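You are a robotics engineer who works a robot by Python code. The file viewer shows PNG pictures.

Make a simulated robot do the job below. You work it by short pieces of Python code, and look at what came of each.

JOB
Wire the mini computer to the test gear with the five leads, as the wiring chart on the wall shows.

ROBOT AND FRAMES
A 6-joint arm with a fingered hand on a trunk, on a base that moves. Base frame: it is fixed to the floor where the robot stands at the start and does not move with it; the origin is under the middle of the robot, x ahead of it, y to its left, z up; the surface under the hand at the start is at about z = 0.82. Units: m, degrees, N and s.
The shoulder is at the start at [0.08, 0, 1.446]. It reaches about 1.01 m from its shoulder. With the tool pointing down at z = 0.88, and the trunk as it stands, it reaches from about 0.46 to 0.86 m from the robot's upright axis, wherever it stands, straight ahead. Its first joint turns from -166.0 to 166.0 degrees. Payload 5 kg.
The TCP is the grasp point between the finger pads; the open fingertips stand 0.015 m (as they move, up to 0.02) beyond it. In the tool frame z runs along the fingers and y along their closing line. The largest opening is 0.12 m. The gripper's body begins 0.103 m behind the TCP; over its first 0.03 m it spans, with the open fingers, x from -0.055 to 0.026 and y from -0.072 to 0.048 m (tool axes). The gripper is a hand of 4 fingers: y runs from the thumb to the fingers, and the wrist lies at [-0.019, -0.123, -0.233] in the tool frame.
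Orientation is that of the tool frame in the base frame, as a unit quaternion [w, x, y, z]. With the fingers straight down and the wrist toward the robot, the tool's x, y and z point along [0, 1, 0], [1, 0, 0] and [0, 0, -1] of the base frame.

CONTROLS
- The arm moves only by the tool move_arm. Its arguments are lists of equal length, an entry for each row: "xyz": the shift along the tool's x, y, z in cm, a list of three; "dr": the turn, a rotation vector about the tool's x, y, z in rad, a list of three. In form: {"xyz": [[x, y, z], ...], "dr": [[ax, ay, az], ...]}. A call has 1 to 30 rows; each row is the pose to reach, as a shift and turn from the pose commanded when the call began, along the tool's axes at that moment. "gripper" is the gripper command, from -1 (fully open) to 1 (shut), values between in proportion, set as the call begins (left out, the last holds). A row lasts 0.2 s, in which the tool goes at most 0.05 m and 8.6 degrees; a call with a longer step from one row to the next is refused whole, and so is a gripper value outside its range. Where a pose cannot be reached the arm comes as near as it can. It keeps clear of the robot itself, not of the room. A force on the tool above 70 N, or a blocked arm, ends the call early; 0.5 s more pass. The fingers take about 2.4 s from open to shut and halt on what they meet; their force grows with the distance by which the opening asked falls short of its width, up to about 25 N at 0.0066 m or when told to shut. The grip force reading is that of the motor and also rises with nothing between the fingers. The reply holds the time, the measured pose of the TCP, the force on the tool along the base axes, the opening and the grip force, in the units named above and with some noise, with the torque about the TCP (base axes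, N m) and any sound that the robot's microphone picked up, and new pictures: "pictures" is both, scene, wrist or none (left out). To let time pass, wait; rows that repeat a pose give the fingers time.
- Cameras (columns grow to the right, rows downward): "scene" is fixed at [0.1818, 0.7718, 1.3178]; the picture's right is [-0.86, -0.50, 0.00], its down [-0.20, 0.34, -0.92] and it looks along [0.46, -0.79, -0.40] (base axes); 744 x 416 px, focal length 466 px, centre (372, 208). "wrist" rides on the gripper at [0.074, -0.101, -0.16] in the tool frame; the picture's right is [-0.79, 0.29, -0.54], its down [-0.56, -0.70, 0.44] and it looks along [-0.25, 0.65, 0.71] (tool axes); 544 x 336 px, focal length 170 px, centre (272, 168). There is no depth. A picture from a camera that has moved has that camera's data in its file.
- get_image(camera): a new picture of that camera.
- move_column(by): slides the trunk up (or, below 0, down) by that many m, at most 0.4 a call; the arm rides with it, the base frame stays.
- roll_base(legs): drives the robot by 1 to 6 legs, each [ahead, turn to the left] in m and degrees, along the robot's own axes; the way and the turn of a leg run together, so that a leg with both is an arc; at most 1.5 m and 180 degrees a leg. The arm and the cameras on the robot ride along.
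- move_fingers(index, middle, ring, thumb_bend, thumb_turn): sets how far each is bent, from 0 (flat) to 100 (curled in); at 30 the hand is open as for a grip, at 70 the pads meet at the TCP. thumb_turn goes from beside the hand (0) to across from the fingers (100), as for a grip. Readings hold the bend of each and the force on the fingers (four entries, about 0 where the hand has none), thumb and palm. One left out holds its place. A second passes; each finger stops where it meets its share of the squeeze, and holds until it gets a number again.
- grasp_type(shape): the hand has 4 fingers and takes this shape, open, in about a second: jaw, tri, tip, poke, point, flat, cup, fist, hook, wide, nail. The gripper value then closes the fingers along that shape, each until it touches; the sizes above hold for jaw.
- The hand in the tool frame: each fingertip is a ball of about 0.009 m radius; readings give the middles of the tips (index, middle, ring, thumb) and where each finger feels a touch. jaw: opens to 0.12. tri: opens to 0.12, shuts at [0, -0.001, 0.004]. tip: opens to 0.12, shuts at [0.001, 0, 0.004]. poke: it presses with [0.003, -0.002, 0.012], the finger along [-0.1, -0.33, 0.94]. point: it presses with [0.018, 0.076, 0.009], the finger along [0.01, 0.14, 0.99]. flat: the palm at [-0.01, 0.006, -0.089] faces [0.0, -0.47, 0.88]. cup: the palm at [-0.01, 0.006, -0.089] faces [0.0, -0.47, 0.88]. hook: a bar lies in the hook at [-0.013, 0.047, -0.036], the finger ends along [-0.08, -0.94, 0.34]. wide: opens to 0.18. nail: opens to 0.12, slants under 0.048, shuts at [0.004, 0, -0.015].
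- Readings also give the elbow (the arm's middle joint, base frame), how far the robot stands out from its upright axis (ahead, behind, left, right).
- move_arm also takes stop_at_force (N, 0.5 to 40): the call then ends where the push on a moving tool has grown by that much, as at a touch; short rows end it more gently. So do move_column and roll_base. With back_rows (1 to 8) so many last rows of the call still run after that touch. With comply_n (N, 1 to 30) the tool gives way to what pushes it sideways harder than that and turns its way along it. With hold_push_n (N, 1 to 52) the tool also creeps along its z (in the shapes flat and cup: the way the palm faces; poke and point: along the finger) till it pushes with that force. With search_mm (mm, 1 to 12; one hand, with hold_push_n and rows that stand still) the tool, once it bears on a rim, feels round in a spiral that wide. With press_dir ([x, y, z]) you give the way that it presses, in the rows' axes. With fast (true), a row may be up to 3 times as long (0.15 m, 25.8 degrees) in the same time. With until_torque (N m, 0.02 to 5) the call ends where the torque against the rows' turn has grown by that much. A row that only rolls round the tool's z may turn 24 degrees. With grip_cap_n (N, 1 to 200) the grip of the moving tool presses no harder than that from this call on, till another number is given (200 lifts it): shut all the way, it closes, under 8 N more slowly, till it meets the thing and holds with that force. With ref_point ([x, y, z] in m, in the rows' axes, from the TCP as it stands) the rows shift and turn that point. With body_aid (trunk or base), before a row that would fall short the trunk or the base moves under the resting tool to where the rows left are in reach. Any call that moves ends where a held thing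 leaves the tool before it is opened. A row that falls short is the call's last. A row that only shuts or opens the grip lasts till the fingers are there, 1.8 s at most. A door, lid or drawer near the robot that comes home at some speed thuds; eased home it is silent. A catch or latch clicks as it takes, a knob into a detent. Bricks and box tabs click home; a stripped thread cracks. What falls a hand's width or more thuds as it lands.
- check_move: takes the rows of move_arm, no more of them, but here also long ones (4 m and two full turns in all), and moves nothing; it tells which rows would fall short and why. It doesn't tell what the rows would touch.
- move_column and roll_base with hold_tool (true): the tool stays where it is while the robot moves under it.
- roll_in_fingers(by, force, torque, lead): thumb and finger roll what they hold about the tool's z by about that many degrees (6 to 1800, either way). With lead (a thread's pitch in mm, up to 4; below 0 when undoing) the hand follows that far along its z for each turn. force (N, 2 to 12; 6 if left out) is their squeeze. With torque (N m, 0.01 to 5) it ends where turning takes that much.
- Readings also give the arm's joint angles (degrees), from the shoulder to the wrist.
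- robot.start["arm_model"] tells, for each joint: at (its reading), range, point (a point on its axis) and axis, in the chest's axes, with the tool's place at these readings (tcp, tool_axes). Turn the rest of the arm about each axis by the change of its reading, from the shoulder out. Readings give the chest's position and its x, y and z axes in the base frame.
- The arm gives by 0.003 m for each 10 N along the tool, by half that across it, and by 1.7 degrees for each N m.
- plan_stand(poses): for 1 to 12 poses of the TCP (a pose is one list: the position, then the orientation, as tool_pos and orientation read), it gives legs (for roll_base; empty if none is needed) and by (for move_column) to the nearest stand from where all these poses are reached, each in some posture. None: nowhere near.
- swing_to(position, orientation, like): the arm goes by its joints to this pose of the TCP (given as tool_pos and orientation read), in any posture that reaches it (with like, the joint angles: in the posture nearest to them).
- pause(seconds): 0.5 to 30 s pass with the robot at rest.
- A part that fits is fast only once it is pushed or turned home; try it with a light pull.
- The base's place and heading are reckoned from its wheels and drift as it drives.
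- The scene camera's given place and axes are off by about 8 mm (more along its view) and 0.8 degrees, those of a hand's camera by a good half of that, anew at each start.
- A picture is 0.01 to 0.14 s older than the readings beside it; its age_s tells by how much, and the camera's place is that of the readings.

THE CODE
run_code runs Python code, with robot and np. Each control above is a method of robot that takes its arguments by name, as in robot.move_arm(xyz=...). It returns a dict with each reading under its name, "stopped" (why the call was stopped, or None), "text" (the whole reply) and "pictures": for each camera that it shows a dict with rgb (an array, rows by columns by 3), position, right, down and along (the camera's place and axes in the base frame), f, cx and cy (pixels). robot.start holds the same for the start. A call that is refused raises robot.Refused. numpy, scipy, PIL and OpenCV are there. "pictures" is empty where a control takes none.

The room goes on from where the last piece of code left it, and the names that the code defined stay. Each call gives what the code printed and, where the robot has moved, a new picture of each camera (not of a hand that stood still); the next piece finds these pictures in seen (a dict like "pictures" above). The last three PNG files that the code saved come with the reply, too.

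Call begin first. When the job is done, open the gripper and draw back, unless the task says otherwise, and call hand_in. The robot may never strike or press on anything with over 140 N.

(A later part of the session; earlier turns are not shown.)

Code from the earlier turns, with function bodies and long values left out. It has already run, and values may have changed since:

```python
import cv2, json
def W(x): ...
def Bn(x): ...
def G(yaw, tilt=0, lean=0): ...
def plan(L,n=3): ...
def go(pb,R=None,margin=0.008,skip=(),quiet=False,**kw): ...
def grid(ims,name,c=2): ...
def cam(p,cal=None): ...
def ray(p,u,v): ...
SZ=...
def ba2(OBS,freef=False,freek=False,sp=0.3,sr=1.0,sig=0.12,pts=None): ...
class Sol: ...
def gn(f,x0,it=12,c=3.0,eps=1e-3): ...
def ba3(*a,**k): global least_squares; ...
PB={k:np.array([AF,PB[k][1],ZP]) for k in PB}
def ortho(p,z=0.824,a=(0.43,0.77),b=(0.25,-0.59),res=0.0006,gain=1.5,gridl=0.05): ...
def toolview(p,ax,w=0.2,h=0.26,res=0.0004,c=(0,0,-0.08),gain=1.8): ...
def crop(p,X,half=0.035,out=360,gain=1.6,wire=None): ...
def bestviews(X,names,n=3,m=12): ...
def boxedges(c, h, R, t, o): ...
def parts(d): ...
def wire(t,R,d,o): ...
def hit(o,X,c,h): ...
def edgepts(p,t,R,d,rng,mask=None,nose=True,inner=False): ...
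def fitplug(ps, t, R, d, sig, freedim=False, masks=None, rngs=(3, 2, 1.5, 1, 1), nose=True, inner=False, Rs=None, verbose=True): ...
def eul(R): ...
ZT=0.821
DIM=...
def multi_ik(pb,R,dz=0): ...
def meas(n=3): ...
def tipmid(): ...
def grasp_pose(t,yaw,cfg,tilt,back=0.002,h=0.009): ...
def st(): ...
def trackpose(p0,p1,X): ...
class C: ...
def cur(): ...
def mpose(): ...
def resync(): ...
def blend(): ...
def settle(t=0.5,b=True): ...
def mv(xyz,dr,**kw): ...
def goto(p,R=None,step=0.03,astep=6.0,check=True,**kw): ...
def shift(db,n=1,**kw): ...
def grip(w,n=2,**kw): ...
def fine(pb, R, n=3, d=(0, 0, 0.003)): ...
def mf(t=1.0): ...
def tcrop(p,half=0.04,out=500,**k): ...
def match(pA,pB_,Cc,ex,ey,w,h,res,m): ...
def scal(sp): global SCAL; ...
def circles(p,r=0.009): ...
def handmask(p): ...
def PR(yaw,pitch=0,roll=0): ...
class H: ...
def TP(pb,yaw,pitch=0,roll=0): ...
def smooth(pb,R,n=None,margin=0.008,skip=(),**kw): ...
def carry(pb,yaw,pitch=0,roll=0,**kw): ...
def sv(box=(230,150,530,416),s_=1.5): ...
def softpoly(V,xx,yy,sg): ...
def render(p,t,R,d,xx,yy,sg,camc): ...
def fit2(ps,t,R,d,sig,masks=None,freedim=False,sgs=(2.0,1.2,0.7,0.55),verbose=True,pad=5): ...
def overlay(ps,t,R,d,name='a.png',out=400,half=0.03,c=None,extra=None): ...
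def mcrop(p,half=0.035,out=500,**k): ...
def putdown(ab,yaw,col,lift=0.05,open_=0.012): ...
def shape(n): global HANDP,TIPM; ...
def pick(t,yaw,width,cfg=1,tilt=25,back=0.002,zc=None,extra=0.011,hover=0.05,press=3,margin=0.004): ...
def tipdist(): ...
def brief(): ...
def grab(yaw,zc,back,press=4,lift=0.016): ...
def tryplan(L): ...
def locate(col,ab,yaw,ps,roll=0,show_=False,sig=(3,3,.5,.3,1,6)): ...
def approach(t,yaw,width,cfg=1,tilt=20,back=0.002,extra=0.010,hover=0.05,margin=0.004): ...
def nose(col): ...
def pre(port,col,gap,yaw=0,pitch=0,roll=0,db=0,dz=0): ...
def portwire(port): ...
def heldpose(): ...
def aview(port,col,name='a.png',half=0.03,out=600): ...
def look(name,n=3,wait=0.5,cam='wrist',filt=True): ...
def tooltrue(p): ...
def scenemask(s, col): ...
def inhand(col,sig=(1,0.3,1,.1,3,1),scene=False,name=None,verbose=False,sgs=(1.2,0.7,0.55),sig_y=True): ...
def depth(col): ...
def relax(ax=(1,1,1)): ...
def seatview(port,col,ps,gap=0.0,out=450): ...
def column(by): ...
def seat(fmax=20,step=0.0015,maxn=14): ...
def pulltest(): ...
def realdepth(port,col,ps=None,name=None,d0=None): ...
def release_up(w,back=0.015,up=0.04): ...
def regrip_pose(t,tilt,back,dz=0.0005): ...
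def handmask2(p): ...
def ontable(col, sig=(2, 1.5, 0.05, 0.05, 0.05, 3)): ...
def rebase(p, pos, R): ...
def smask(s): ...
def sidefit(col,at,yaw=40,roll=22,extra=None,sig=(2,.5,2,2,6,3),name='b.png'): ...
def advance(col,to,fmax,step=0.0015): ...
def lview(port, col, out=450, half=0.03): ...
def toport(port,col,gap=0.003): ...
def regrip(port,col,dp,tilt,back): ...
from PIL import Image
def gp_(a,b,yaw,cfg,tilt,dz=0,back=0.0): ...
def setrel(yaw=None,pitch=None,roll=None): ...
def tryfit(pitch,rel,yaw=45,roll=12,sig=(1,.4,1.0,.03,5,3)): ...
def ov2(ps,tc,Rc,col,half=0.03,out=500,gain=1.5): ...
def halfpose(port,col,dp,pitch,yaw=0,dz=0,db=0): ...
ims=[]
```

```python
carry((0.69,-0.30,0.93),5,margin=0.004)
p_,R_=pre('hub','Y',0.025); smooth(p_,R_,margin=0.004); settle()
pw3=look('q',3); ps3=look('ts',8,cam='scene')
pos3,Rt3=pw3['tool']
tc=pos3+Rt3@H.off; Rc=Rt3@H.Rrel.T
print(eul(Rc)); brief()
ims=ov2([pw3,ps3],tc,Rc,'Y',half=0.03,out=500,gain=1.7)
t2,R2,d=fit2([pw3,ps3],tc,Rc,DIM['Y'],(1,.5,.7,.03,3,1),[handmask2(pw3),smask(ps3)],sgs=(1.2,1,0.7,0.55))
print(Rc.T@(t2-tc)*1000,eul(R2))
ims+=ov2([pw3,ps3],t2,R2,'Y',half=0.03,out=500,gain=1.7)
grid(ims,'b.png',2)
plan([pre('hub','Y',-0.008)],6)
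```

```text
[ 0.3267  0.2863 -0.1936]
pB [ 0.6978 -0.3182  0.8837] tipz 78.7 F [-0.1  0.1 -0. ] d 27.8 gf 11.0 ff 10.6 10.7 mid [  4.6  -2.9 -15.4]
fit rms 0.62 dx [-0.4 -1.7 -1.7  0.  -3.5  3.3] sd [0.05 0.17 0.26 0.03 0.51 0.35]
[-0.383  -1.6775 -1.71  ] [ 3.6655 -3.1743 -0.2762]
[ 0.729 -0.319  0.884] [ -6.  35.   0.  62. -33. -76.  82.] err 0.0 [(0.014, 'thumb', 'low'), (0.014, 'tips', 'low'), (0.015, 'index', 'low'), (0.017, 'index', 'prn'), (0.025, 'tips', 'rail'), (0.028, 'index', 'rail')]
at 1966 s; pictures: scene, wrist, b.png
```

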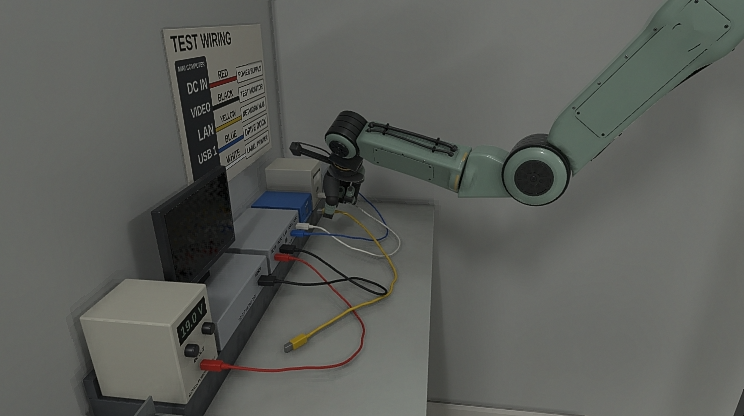

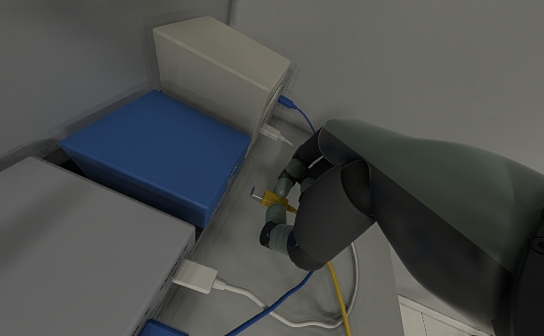

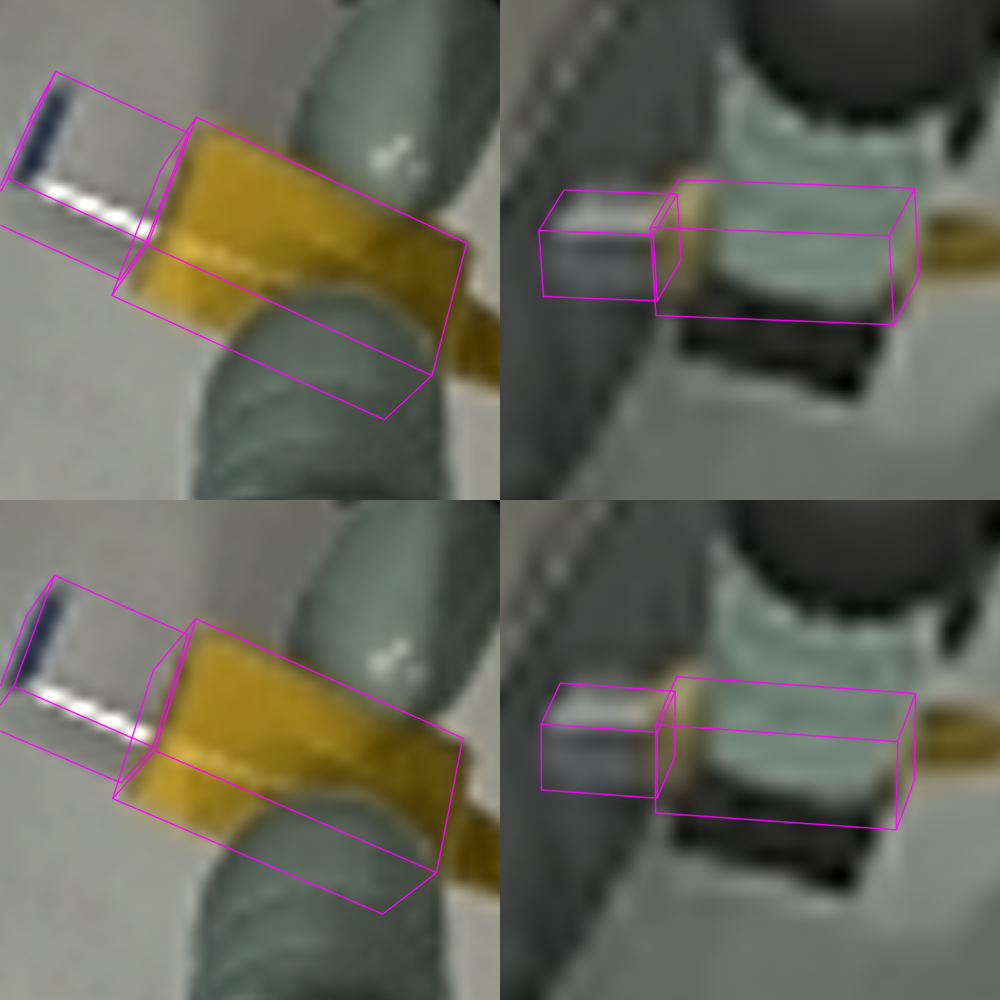

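```python
H.off=H.off+H.Rrel.T@np.array([-0.0005,0,0])
ims=toport('hub','Y')
advance('Y',5,4.5)
ims+=lview('hub','Y',out=400)
grid(ims,'lv.png',2)
print(mf())
```

```text
pB [ 0.721  -0.3187  0.8842] tipz 79.2 F [ 0.  -0.2  0.5] d 27.8 gf 11.3 ff 10.8 10.8 mid [  4.6  -2.9 -15.4]
[(0.4, (-0.4, 0.2, -0.2)), (1.9, (0.3, 0.2, -0.5)), (3.4, (-2.2, -0.3, -0.4)), (4.9, (-5.0, -0.4, 0.1))]
hand says depth 6.0
[-5.0397 -0.5422 -0.21  ]
at 1979 s; pictures: scene, wrist, lv.png
```

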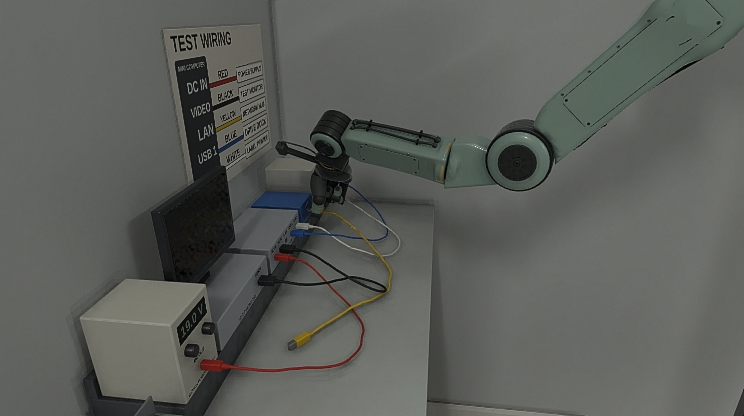

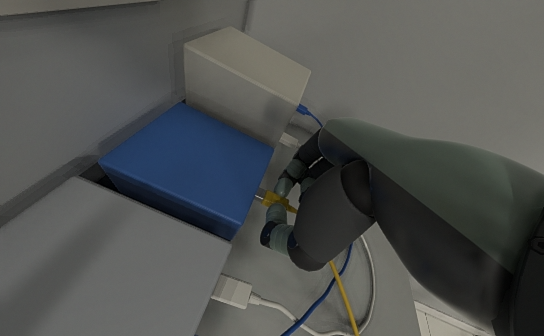

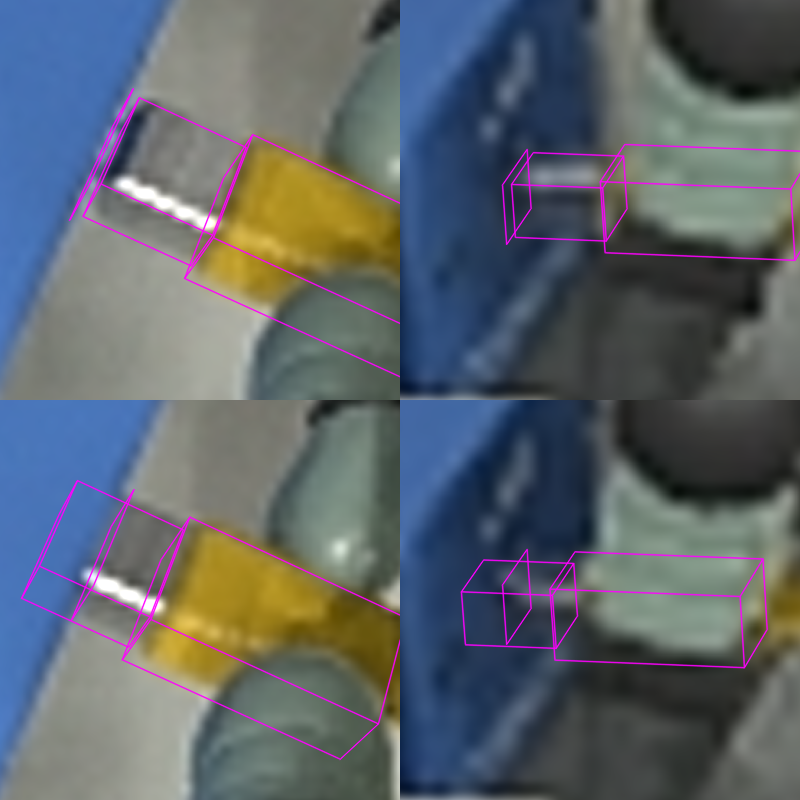

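```python
advance('Y',8.5,8)
ims=lview('hub','Y',out=450)
print(mf())
relax(); resync()
release_up(0.021)
shift((-0.012,0,0),2)
brief()
p=look('s1'); s=look('s2',5,cam='scene')
t2,R2=halfpose('hub','Y',0.007,-4,0,-0.0003)
ims+=ov2([p,s],t2,R2,'Y',half=0.03,out=450,gain=1.6)
grid(ims,'a.png',2)
```

```text
[(6.4, (-5.7, 0.8, 0.1)), (7.9, (-8.7, 0.3, -0.0))]
hand says depth 5.1
[-8.9691  0.0093  0.27  ]
pB [ 0.6985 -0.3182  0.9248] tipz 119.9 F [-0.4  0.5  0.5] d 40.7 gf 0.0 ff 0.1 0.0 mid [  3.7  -0.5 -15.6]
at 1992 s; pictures: scene, wrist, a.png
```

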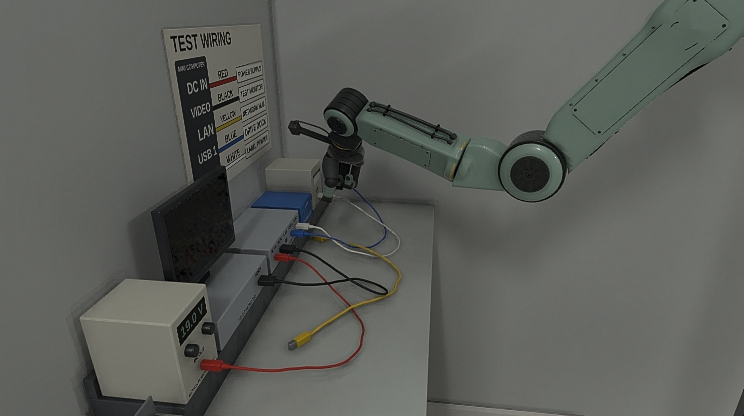

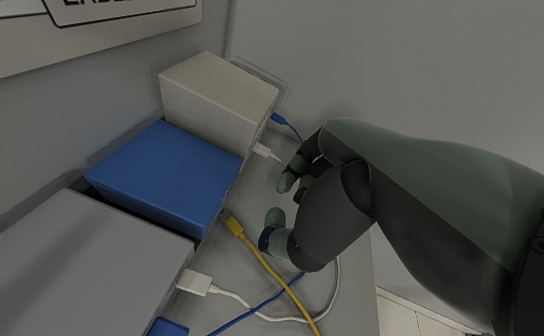

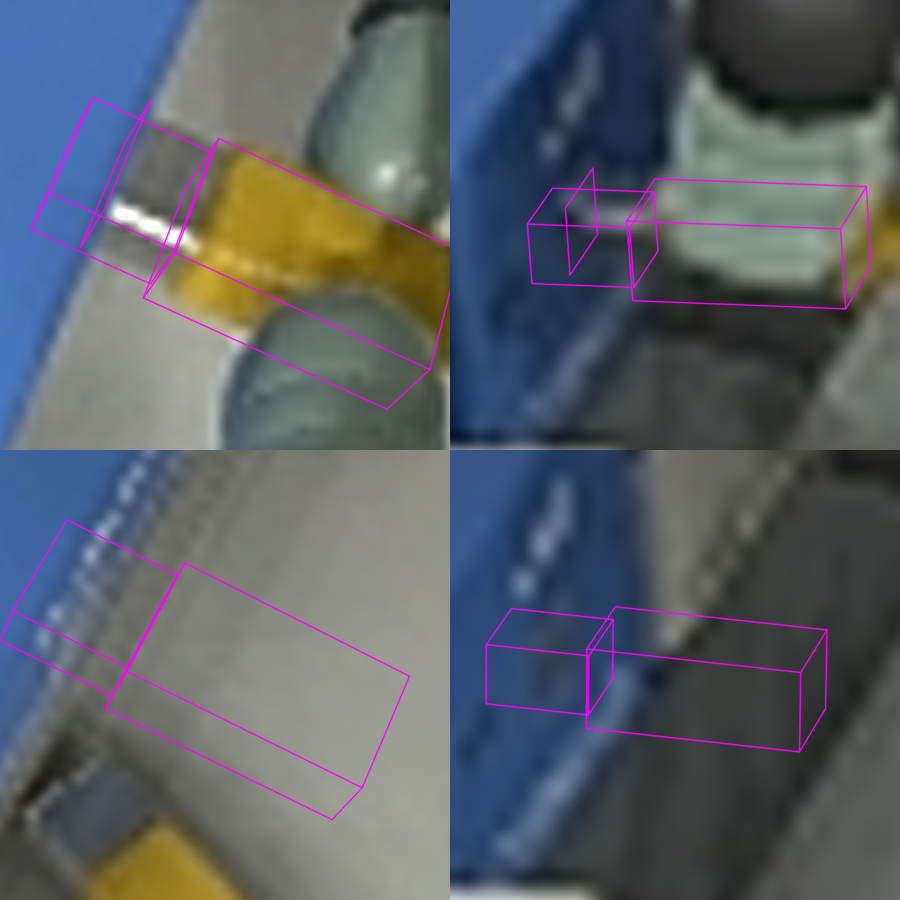

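```python
go((0.68,-0.32,0.92),G(-10,22,0),quiet=True)
p=look('p1')
o1=ortho(p,ZT+0.005,(0.58,0.78),(-0.17,-0.47),0.0004)
go((0.66,-0.28,0.93),G(15,25,0),quiet=True)
p2=look('p2')
o2=ortho(p2,ZT+0.005,(0.58,0.78),(-0.17,-0.47),0.0004)
Image.fromarray(np.vstack([o1,o2])).save('o.png')
ims=[crop(p2,W(PB[k]),0.02,400,gain=1.8)[0] for k in ('hub','lan')]
grid(ims,'a.png',2)
```

```text
at 1995 s; pictures: scene, wrist, o.png, a.png
```

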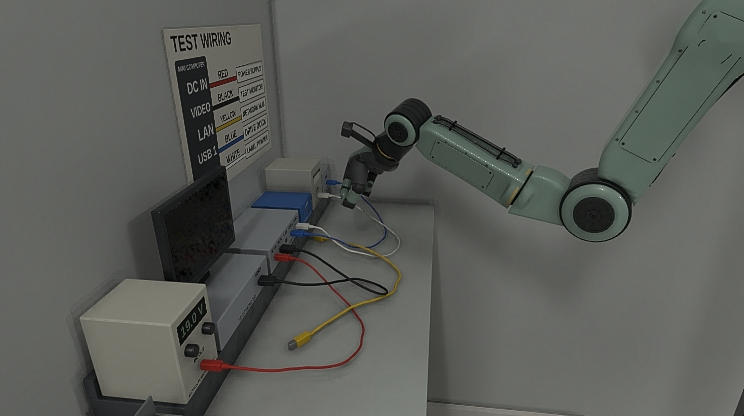

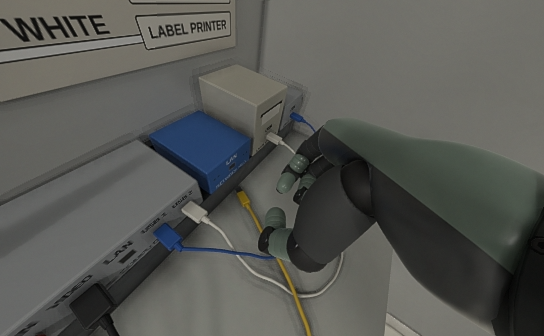

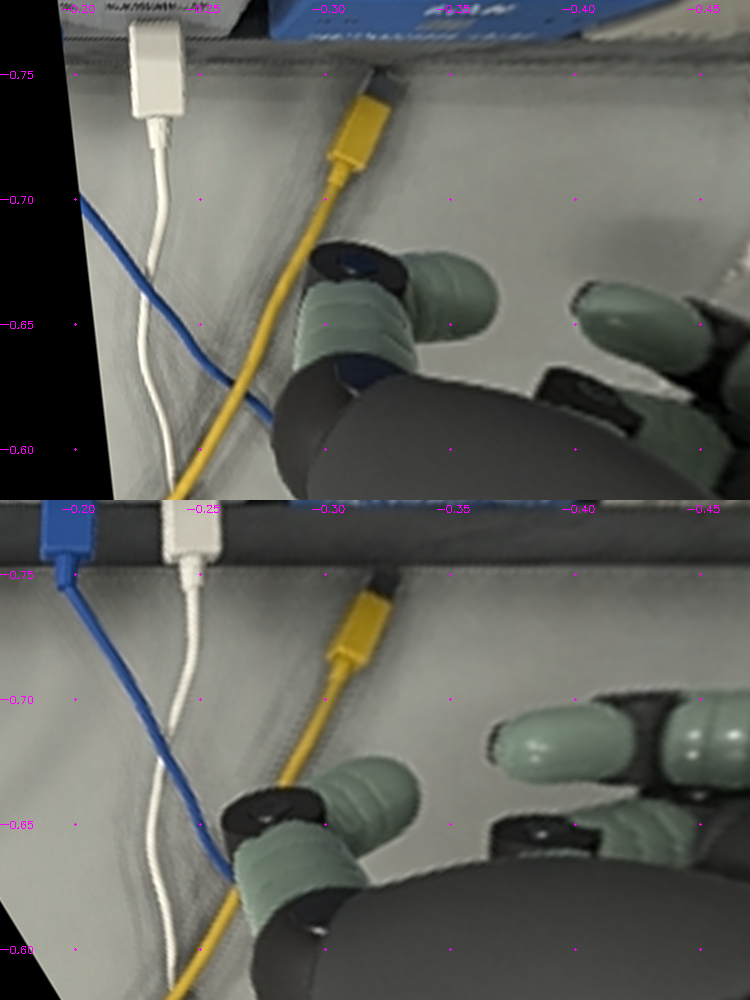

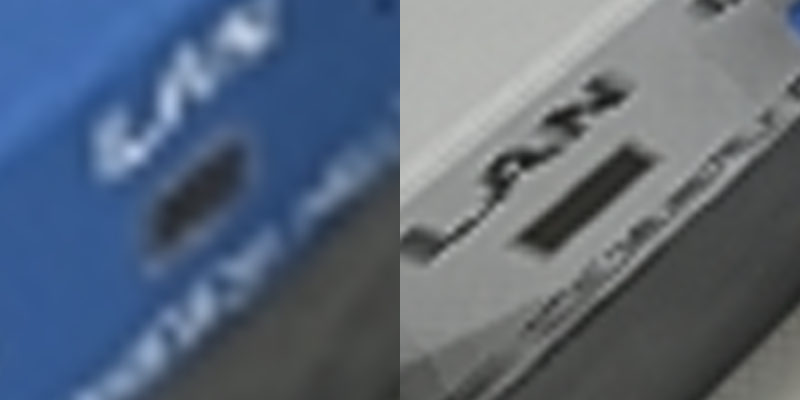

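```python
ims=[]
for key,z in (('Y',0.8265),('Ys',0.828)):
    t0=W(np.array([0.7265,-0.313,z])); R0=PR(-25,0,0)
    t2,R2,d=fit2([p,p2],t0,R0,DIM[key],(2,2,1.5,4,5,4),[handmask2(p),handmask2(p2)],sgs=(1.5,1,0.7,0.55))
    print(key,Bn(t2),eul(R2))
    ims+=ov2([p,p2],t2,R2,key,half=0.03,out=450,gain=1.8)
grid(ims,'a.png',2)
```

```text
fit rms 0.48 dx [ 0.   0.8  1.7 -0.9 15.6 -4. ] sd [0.13 0.11 0.37 0.51 0.58 0.19]
Y [ 0.7268 -0.3123  0.8282] [-29.2163  15.5375  -1.4516]
fit rms 0.5 dx [-0.  -0.4 -2.4  0.7 -7.3  1.1] sd [0.15 0.12 0.43 0.47 0.46 0.23]
Ys [ 0.7263 -0.3133  0.8256] [-23.9879  -7.3042   0.6369]
at 1995 s; pictures: a.png
```

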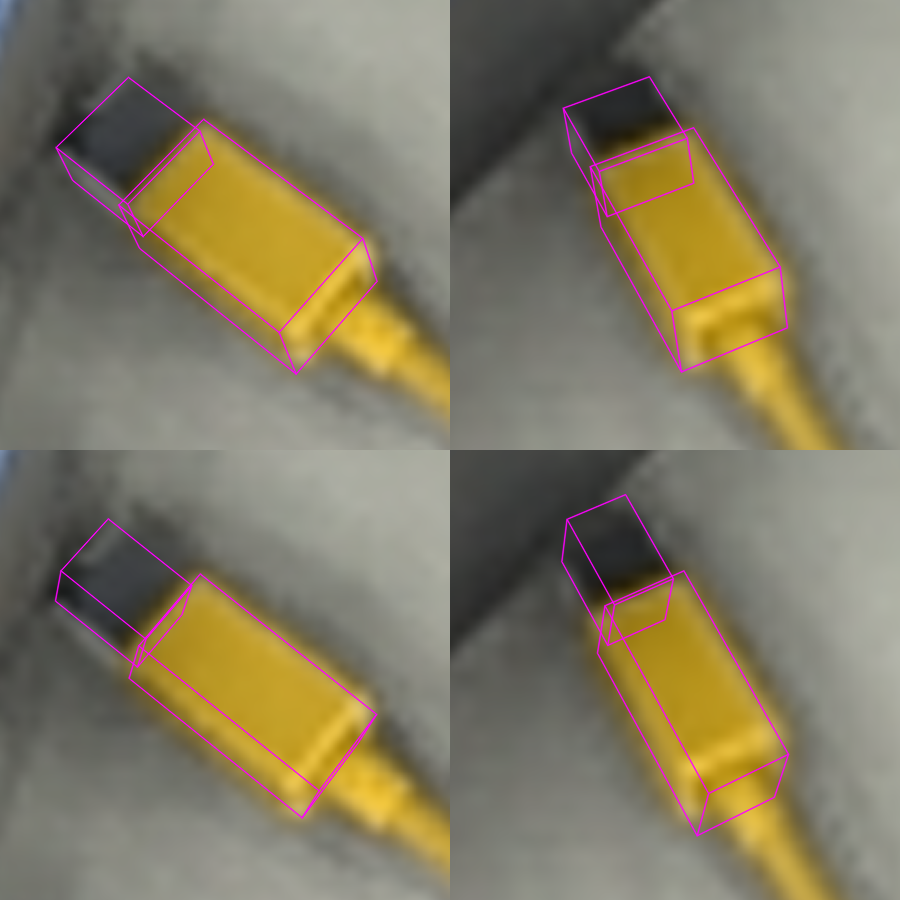

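```python
go((0.66,-0.31,0.95),G(-10,20,0),quiet=True)
shape('tip'); grip(0.022,3)
t0=W(np.array([0.7268,-0.3123,0.831])); R0=PR(-28,-15,0)
def tippose(tc,Rc,tilt_rel,back,dz=0.0):
    e=eul(Rc)
    Rl=PR(e[0],0,0)
    Rh=Rc@Rl.T@G(e[0],tilt_rel,0)
    tm=np.array([0.0007,-0.0007,0.004])
    return Bn(tc+Rc@np.array([-back,0,dz])-Rh@tm),Rh
for tr in (28,33):
    q,R=tippose(t0,R0,tr,0.007); plan([(q,R)],7)
q,R=tippose(t0,R0,33,0.007)
go(q+np.array([-0.035,0.012,0.045]),R,quiet=True,margin=0.004)
pa=look('pa')
go(q+np.array([-0.03,-0.03,0.04]),G(-20,18,0),quiet=True,margin=0.004)
pb2=look('pb'); s=look('ts',5,cam='scene')
t2,R2,d=fit2([pa,pb2,p,p2],t0,R0,DIM['Y'],(1.5,1.5,1.5,2,3,3),[handmask2(x) for x in (pa,pb2,p,p2)],sgs=(1.5,1,0.7,0.55))
print(Bn(t2),eul(R2))
grid(ov2([pa,pb2,p2,s],t2,R2,'Y',half=0.03,out=450,gain=1.8),'a.png',2)
```

```text
[ 0.719 -0.309  0.837] [-10.  49.   0.  28. -40. -79. 119.] err 0.0 [(0.003, 'tips', 'table'), (0.009, 'thumb', 'low'), (0.009, 'thumb', 'rail'), (0.012, 'thumb', 'table'), (0.014, 'tips', 'rail'), (0.016, 'tips', 'low'), (0.019, 'index', 'table')]
[ 0.719 -0.309  0.836] [-10.  43.   0.  38. -41. -79. 120.] err 0.0 [(0.003, 'tips', 'table'), (0.012, 'thumb', 'rail'), (0.012, 'thumb', 'table'), (0.013, 'thumb', 'low'), (0.014, 'tips', 'rail'), (0.016, 'tips', 'low'), (0.019, 'index', 'table')]
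fit rms 0.5 dx [ 0.7  0.1 -2.7 -2.4 -0.5 -1.2] sd [0.07 0.05 0.15 0.3  0.38 0.13]
[ 0.7268 -0.3122  0.8282] [-29.1825  14.4656  -2.7252]
at 2004 s; pictures: scene, wrist, a.png
```

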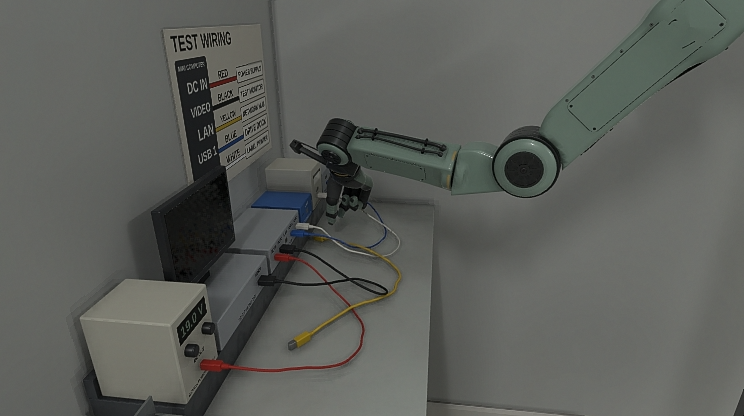

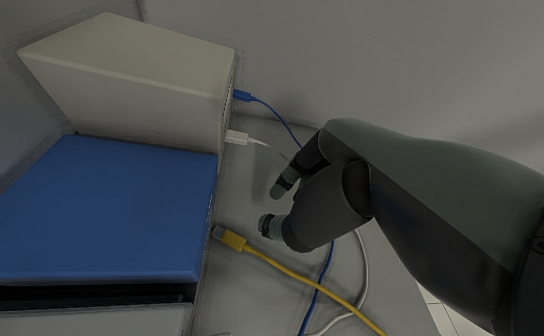

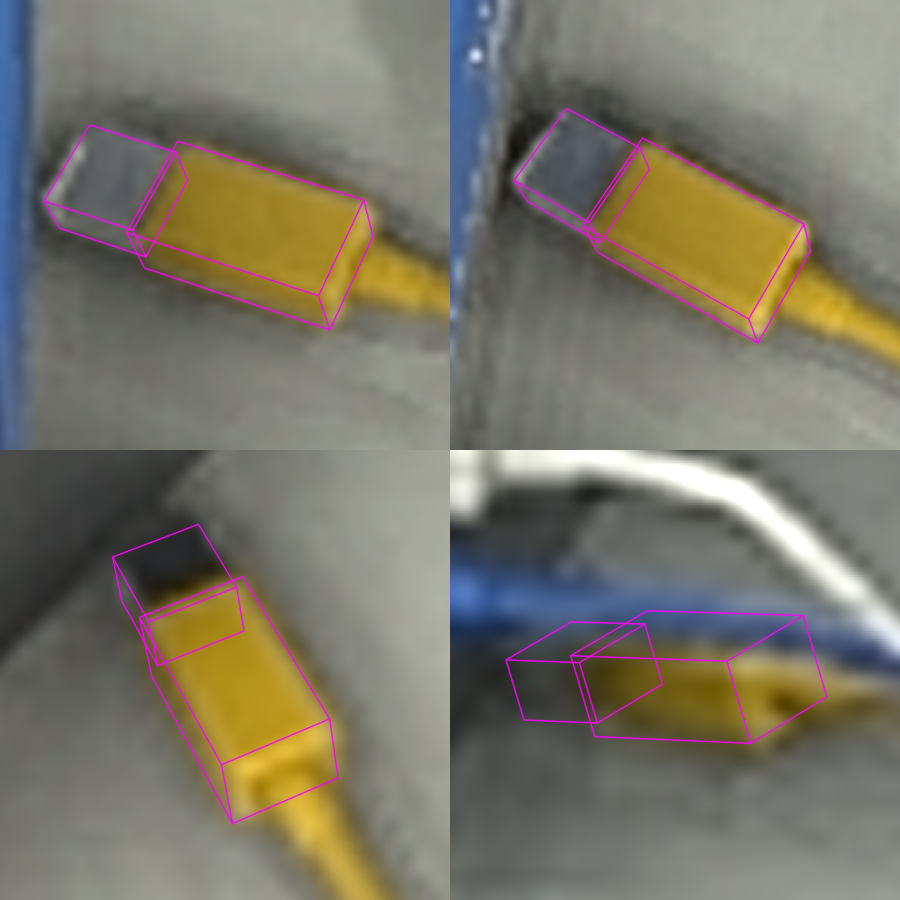

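```python
tY=W(np.array([0.7268,-0.3123,0.8285])); RY=PR(-27.5,-7,0)
q,R=tippose(tY,RY,29,0.007,dz=0.0008); plan([(q,R)],7)
go(q+np.array([-0.008,0.003,0.03]),R,quiet=True,margin=0.003)
go(q+np.array([-0.002,0.001,0.014]),R,quiet=True,margin=0.002); settle()
fine(q+np.array([0,0,0.004]),R,2,d=(0,0,0.004))
for i in range(9):
    shift((0,0,-0.0007),1); f=mf(); print(np.round(f,1),end=' ')
    if f[2]>0.9: break
brief()
pa=look('pa')
grid(ov2([pa],tY,RY,'Y',half=0.035,out=600,gain=1.9),'a.png',1)
```

```text
[ 0.718 -0.309  0.834] [-11.  39.   0.  43. -43. -78. 121.] err 0.0 [(-0.0, 'tips', 'table'), (0.009, 'thumb', 'table'), (0.013, 'thumb', 'rail'), (0.014, 'thumb', 'low'), (0.014, 'tips', 'rail'), (0.016, 'index', 'table'), (0.016, 'tips', 'low')]
[0.1 0.1 0. ] [ 0.1 -0.  -0. ] [-0.   0.1 -0. ] [ 0.2  0.3 -0.3] [-0.3 -0.1  0.9] [0.2 0.5 2.8] pB [ 0.7184 -0.3083  0.8337] tipz 8.7 F [0.2 0.5 2.8] d 40.3 gf 0.0 ff 0.0 2.6 mid [ 0.2 -0.6  4.4]
at 2017 s; pictures: scene, wrist, a.png
```

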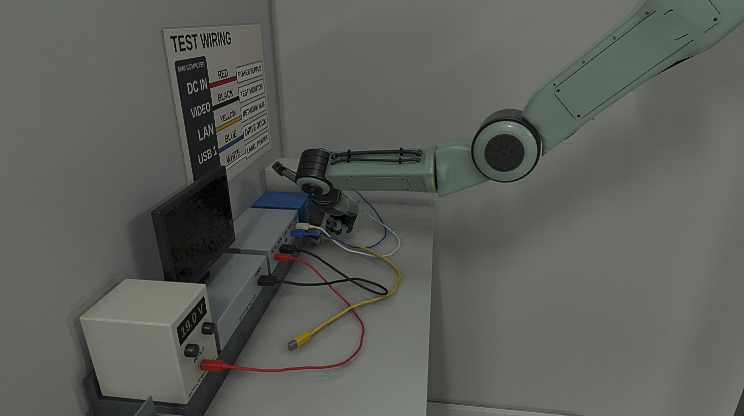

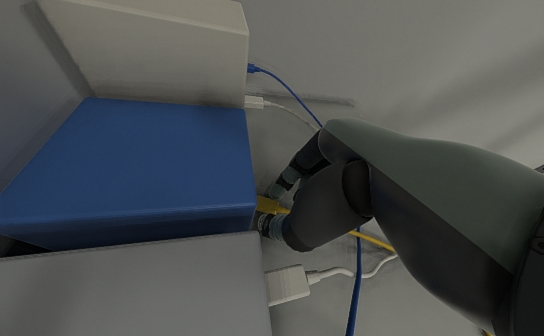

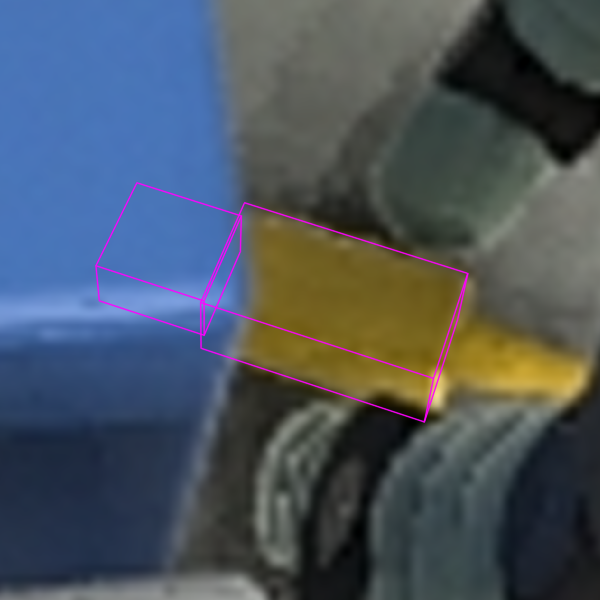

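```python
shift((0,0,0.0009),1); print(mf())
grip(0,6,grip_cap_n=6); print(mf()); brief()
grip(0,2,grip_cap_n=200); print(mf()); brief()
pa=look('pa'); pos3,Rt3=pa['tool']
H.off=Rt3.T@(tY-pos3); H.Rrel=RY.T@Rt3; H.ref=pa
print(H.off*1000,tipmid()*1000)
shift((-0.004,0.002,0.006),3); brief()
shift((-0.025,0.01,0.02),6); settle(); brief()
pa=look('pa'); s=look('ts',5,cam='scene'); pos3,Rt3=pa['tool']
grid(ov2([pa,s],pos3+Rt3@H.off,Rt3@H.Rrel.T,'Y',half=0.035,out=500,gain=1.9),'a.png',2)
```

```text
[ 0.1801 -0.008   1.42  ]
[-0.3031 -0.1364  0.04  ]
pB [ 0.7183 -0.3078  0.8363] tipz 11.9 F [-0.3 -0.1  0. ] d 30.0 gf 3.0 ff 2.5 2.6 mid [0.8 0.1 4. ]
[0.1412 0.0292 0.32  ]
pB [ 0.7183 -0.3078  0.8363] tipz 12.2 F [0.1 0.  0.3] d 28.4 gf 11.3 ff 9.7 9.8 mid [ 1.4 -0.1  3.8]
[ 6.4124 -0.3019 10.3636] [ 1.4  -0.1   3.85]
pB [ 0.7139 -0.3061  0.8417] tipz 17.7 F [-0.1  0.7  0.6] d 28.4 gf 11.2 ff 9.8 9.7 mid [ 1.4 -0.1  3.8]
pB [ 0.689  -0.2958  0.8616] tipz 37.5 F [ 0.1 -0.5 -0.1] d 28.4 gf 11.4 ff 9.7 9.7 mid [ 1.4 -0.1  3.8]
at 2028 s; pictures: scene, wrist, a.png
```

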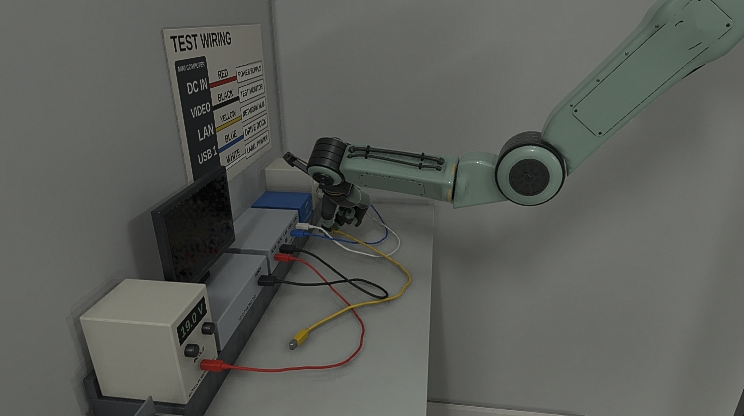

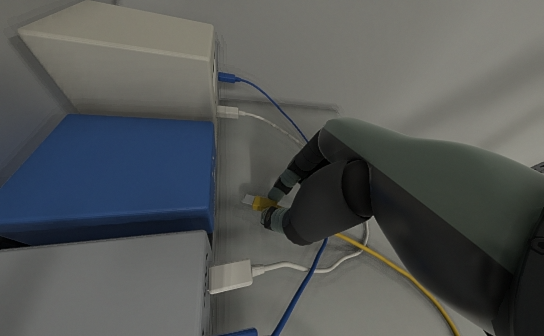

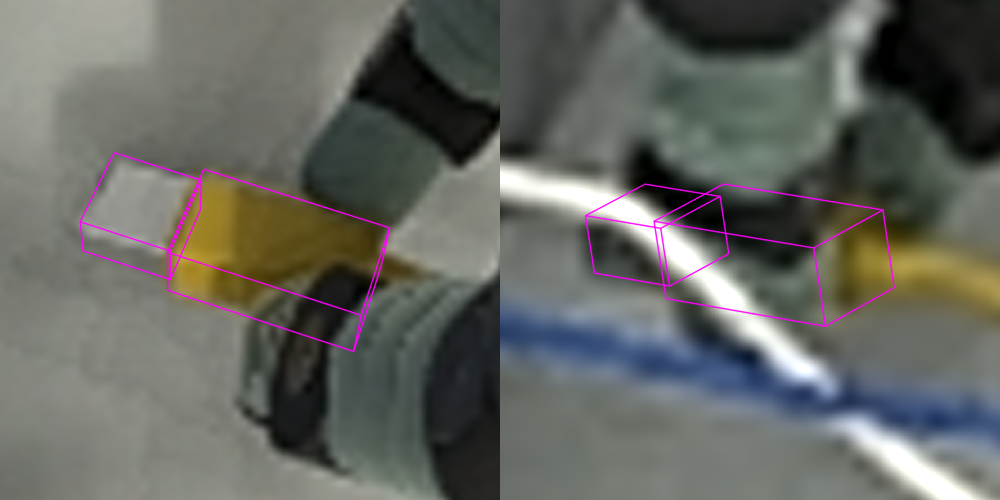

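```python
carry((0.69,-0.31,0.875),-10,margin=0.004)
r=sidefit('Y',(0.69,-0.315,0.895),yaw=40,roll=12,sig=(1.2,.4,2,.03,5,2))
print(H.off*1000); brief()
```

```text
side: d ypr [-6.3 -1.1  0.1] rel tips [ 8.8  1.4 -1.1] d 27.8 gf 11.1
[ 8.8644 -0.6273  9.551 ]
pB [ 0.6831 -0.3239  0.8998] tipz 75.8 F [-0.   0.3 -0.5] d 27.8 gf 11.1 ff 9.9 9.8 mid [ 1.5 -0.3  4.4]
at 2035 s; pictures: scene, wrist, b.png
```

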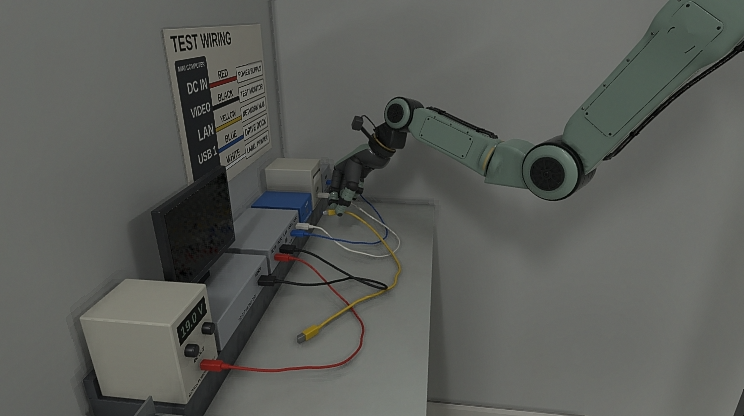

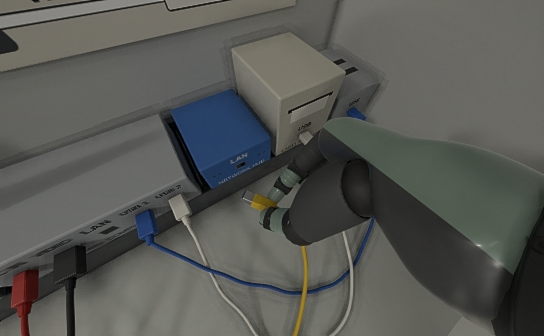

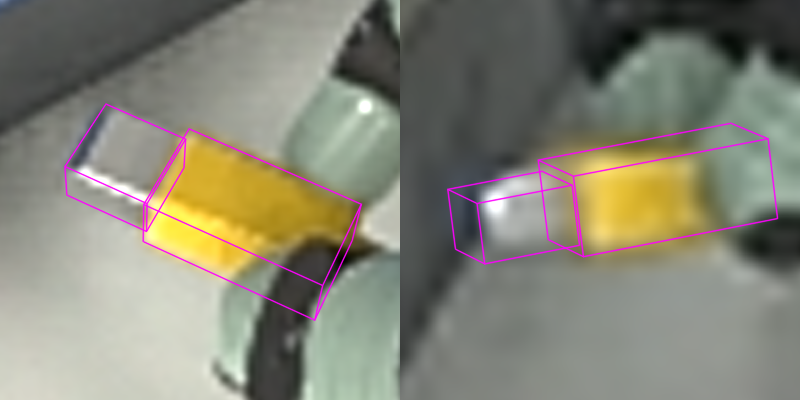

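```python
grip(0,3,grip_cap_n=200)
p_,R_=pre('hub','Y',0.025); smooth(p_,R_,margin=0.004); settle()
pw3=look('q',3); ps3=look('ts',8,cam='scene')
pos3,Rt3=pw3['tool']
tc=pos3+Rt3@H.off; Rc=Rt3@H.Rrel.T
print(eul(Rc), 'hand',eul(C.R@G(0,0,0).T@PR(0,0,0))); brief()
ims=ov2([pw3,ps3],tc,Rc,'Y',half=0.032,out=500,gain=1.7)
t2,R2,d=fit2([pw3,ps3],tc,Rc,DIM['Y'],(1,.5,.7,.03,3,2),[handmask2(pw3),smask(ps3)],sgs=(1.2,1,0.7,0.55))
print(Rc.T@(t2-tc)*1000,eul(R2))
ims+=ov2([pw3,ps3],t2,R2,'Y',half=0.032,out=500,gain=1.7)
grid(ims,'b.png',2)
```

```text
[0.4925 0.2172 0.1119] hand [  6.4888 -27.6852   0.6186]
pB [ 0.6894 -0.3173  0.9006] tipz 76.4 F [0.2 0.1 0.1] d 27.3 gf 11.5 ff 10.1 10.2 mid [1.  0.  4.1]
fit rms 0.58 dx [-1.1  0.5  1.3 -0.  -0.5  2.2] sd [0.08 0.11 0.17 0.03 0.58 0.44]
[-1.0514  0.5068  1.2725] [ 2.6856 -0.3155  0.1079]
at 2042 s; pictures: scene, wrist, b.png
```

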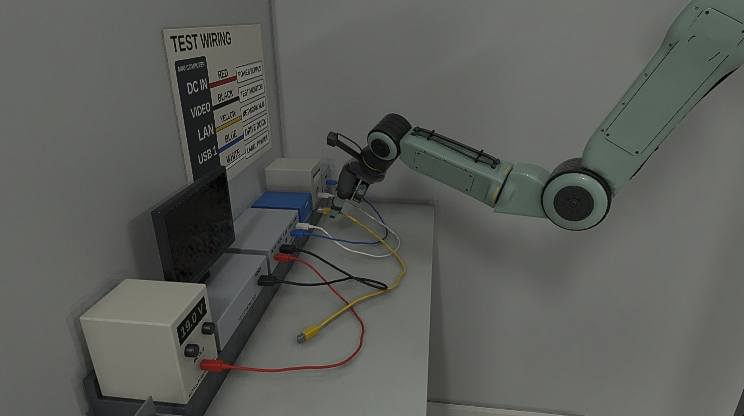

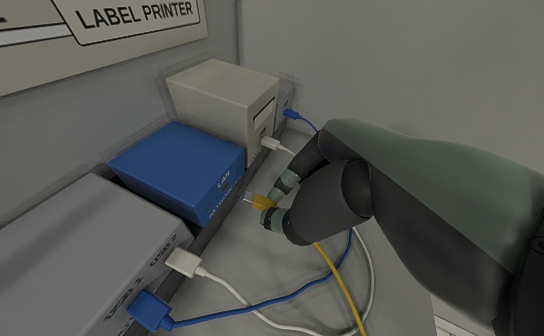

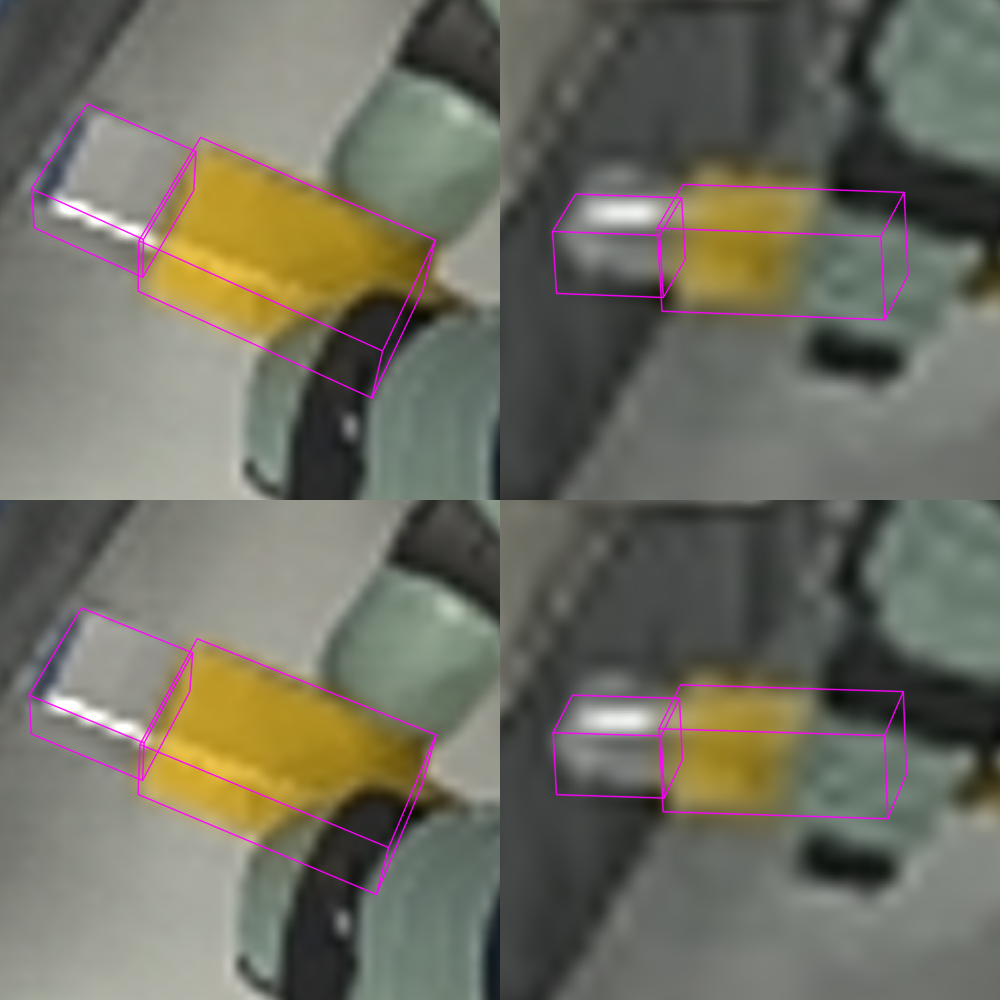

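```python
t2=tc+(t2-tc)*0.85
H.off=Rt3.T@(t2-pos3); H.Rrel=R2.T@Rt3; H.ref=pw3
ims=toport('hub','Y')
advance('Y',5,5)
ims+=lview('hub','Y',out=400)
print(mf()); brief()
advance('Y',9,9)
ims+=lview('hub','Y',out=400)
print(mf()); brief()
grid(ims,'lv.png',2)
```

```text
pB [ 0.714  -0.3179  0.899 ] tipz 75.4 F [ 0.2 -0.2  0.8] d 28.0 gf 11.1 ff 9.9 9.8 mid [1.5 0.  3.8]
[(0.5, (-1.1, -0.1, -0.2)), (2.0, (-3.9, -0.7, -0.7)), (3.5, (-5.8, -0.5, -1.0))]
hand says depth 1.7
[-6.1503 -0.5683 -0.62  ]
pB [ 0.7185 -0.318   0.8993] tipz 75.6 F [-6.2 -0.6 -0.6] d 27.3 gf 25.0 ff 21.9 22.0 mid [0.8 0.1 3.4]
[(5.0, (-8.0, -0.6, -1.2)), (6.5, (-10.6, -0.5, -1.3))]
hand says depth 0.8
[-10.8412  -0.0866  -1.03  ]
pB [ 0.7215 -0.318   0.8993] tipz 75.6 F [-10.8  -0.1  -1. ] d 27.3 gf 25.3 ff 21.1 22.5 mid [0.8 0.1 3.4]
at 2057 s; pictures: scene, wrist, lv.png
```

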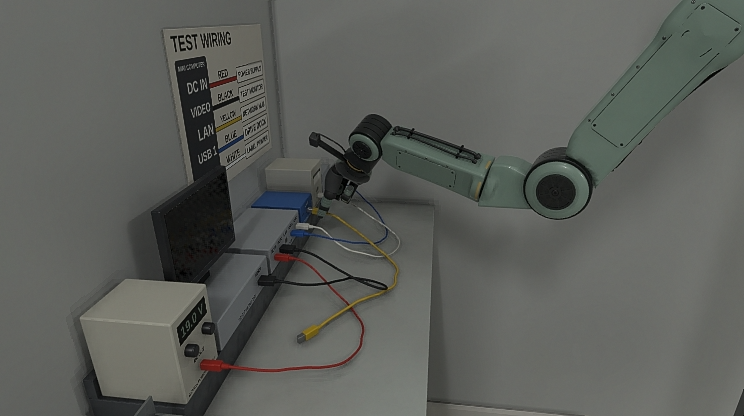

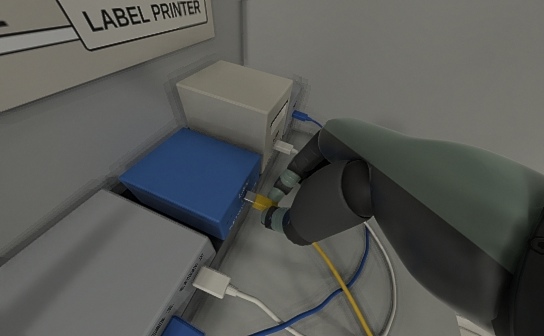

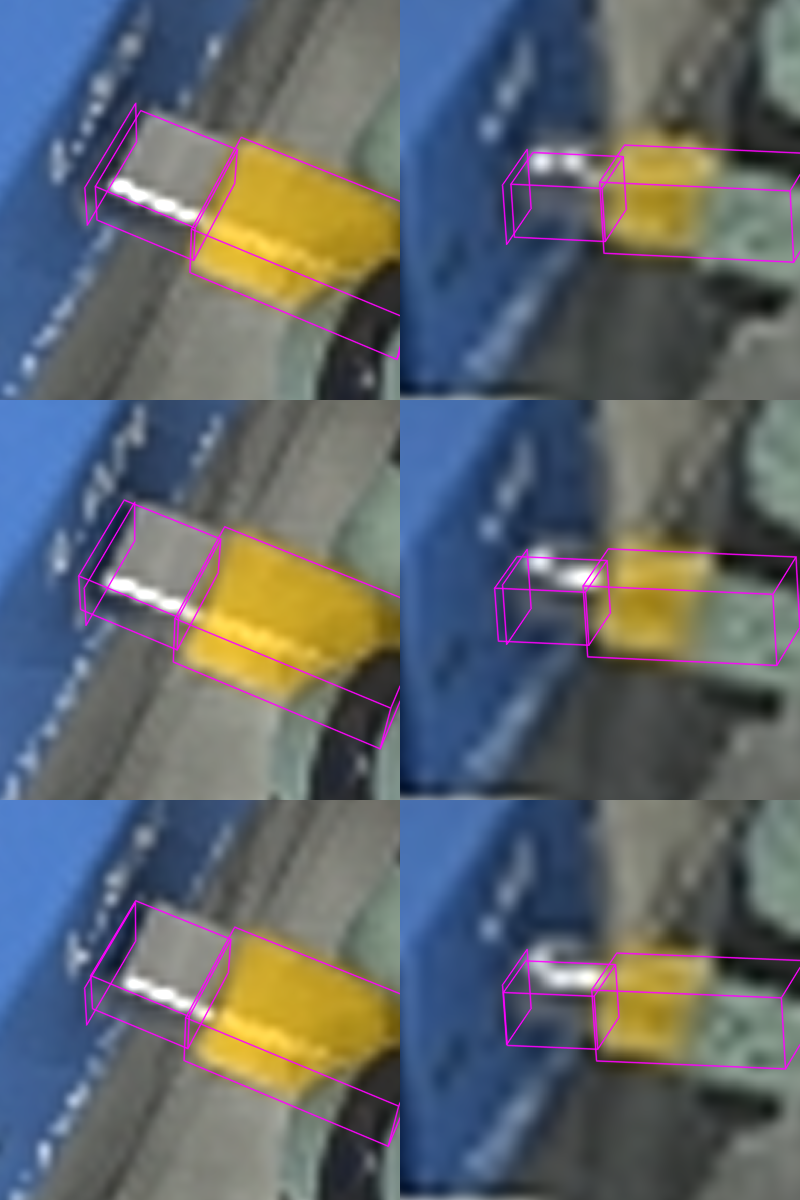

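```python
shift((-0.008,0,0),5); print(mf())
p_,R_=pre('hub','Y',0.022); smooth(p_,R_,margin=0.004); settle()
pw3=look('q',3); ps3=look('ts',8,cam='scene')
pos3,Rt3=pw3['tool']
tc=pos3+Rt3@H.off; Rc=Rt3@H.Rrel.T
print(eul(Rc)); brief()
ims=ov2([pw3,ps3],tc,Rc,'Y',half=0.032,out=500,gain=1.7)
t2,R2,d=fit2([pw3,ps3],tc,Rc,DIM['Y'],(1,.5,1,.03,4,1),[handmask2(pw3),smask(ps3)],sgs=(1.2,1,0.7,0.55))
print(Rc.T@(t2-tc)*1000,eul(R2))
ims+=ov2([pw3,ps3],t2,R2,'Y',half=0.032,out=500,gain=1.7)
def sockwire(port,w=0.0125,h=0.009):
    c=PB[port]; P=[W(c+np.array([0,sy*w/2,sz*h/2])) for sy,sz in ((1,1),(-1,1),(-1,-1),(1,-1))]
    return [(P[i],P[(i+1)%4]) for i in range(4)]
print(type(wire(tc,Rc,DIM['Y'],cam(pw3)[0])), np.shape(wire(tc,Rc,DIM['Y'],cam(pw3)[0])), SZ)
grid(ims,'b.png',2)
```

```text
[ 0.2912 -0.1068 -0.11  ]
[ 0.0653 -0.0641  0.2339]
pB [ 0.6934 -0.3185  0.899 ] tipz 75.2 F [-0.4  0.1  0.1] d 28.3 gf 11.4 ff 9.4 9.4 mid [ 1.2 -0.1  3.8]
fit rms 0.59 dx [ 0.1 -0.3  0.4 -0.   0.4 -1.7] sd [0.08 0.12 0.2  0.03 0.63 0.4 ]
[ 0.0711 -0.2819  0.3983] [-1.6795  0.3461  0.2276]
<class 'list'> (18, 2, 3) {'psu': (6, 6), 'dc': (6, 6), 'mon': (15, 6), 'vid': (15, 6), 'lan': (13, 9), 'hub': (13, 9), 'u1': (13, 5.5), 'u2': (13, 5.5), 'prn': (13, 5.5), 'dock': (13, 5.5)}
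at 2063 s; pictures: scene, wrist, b.png
```

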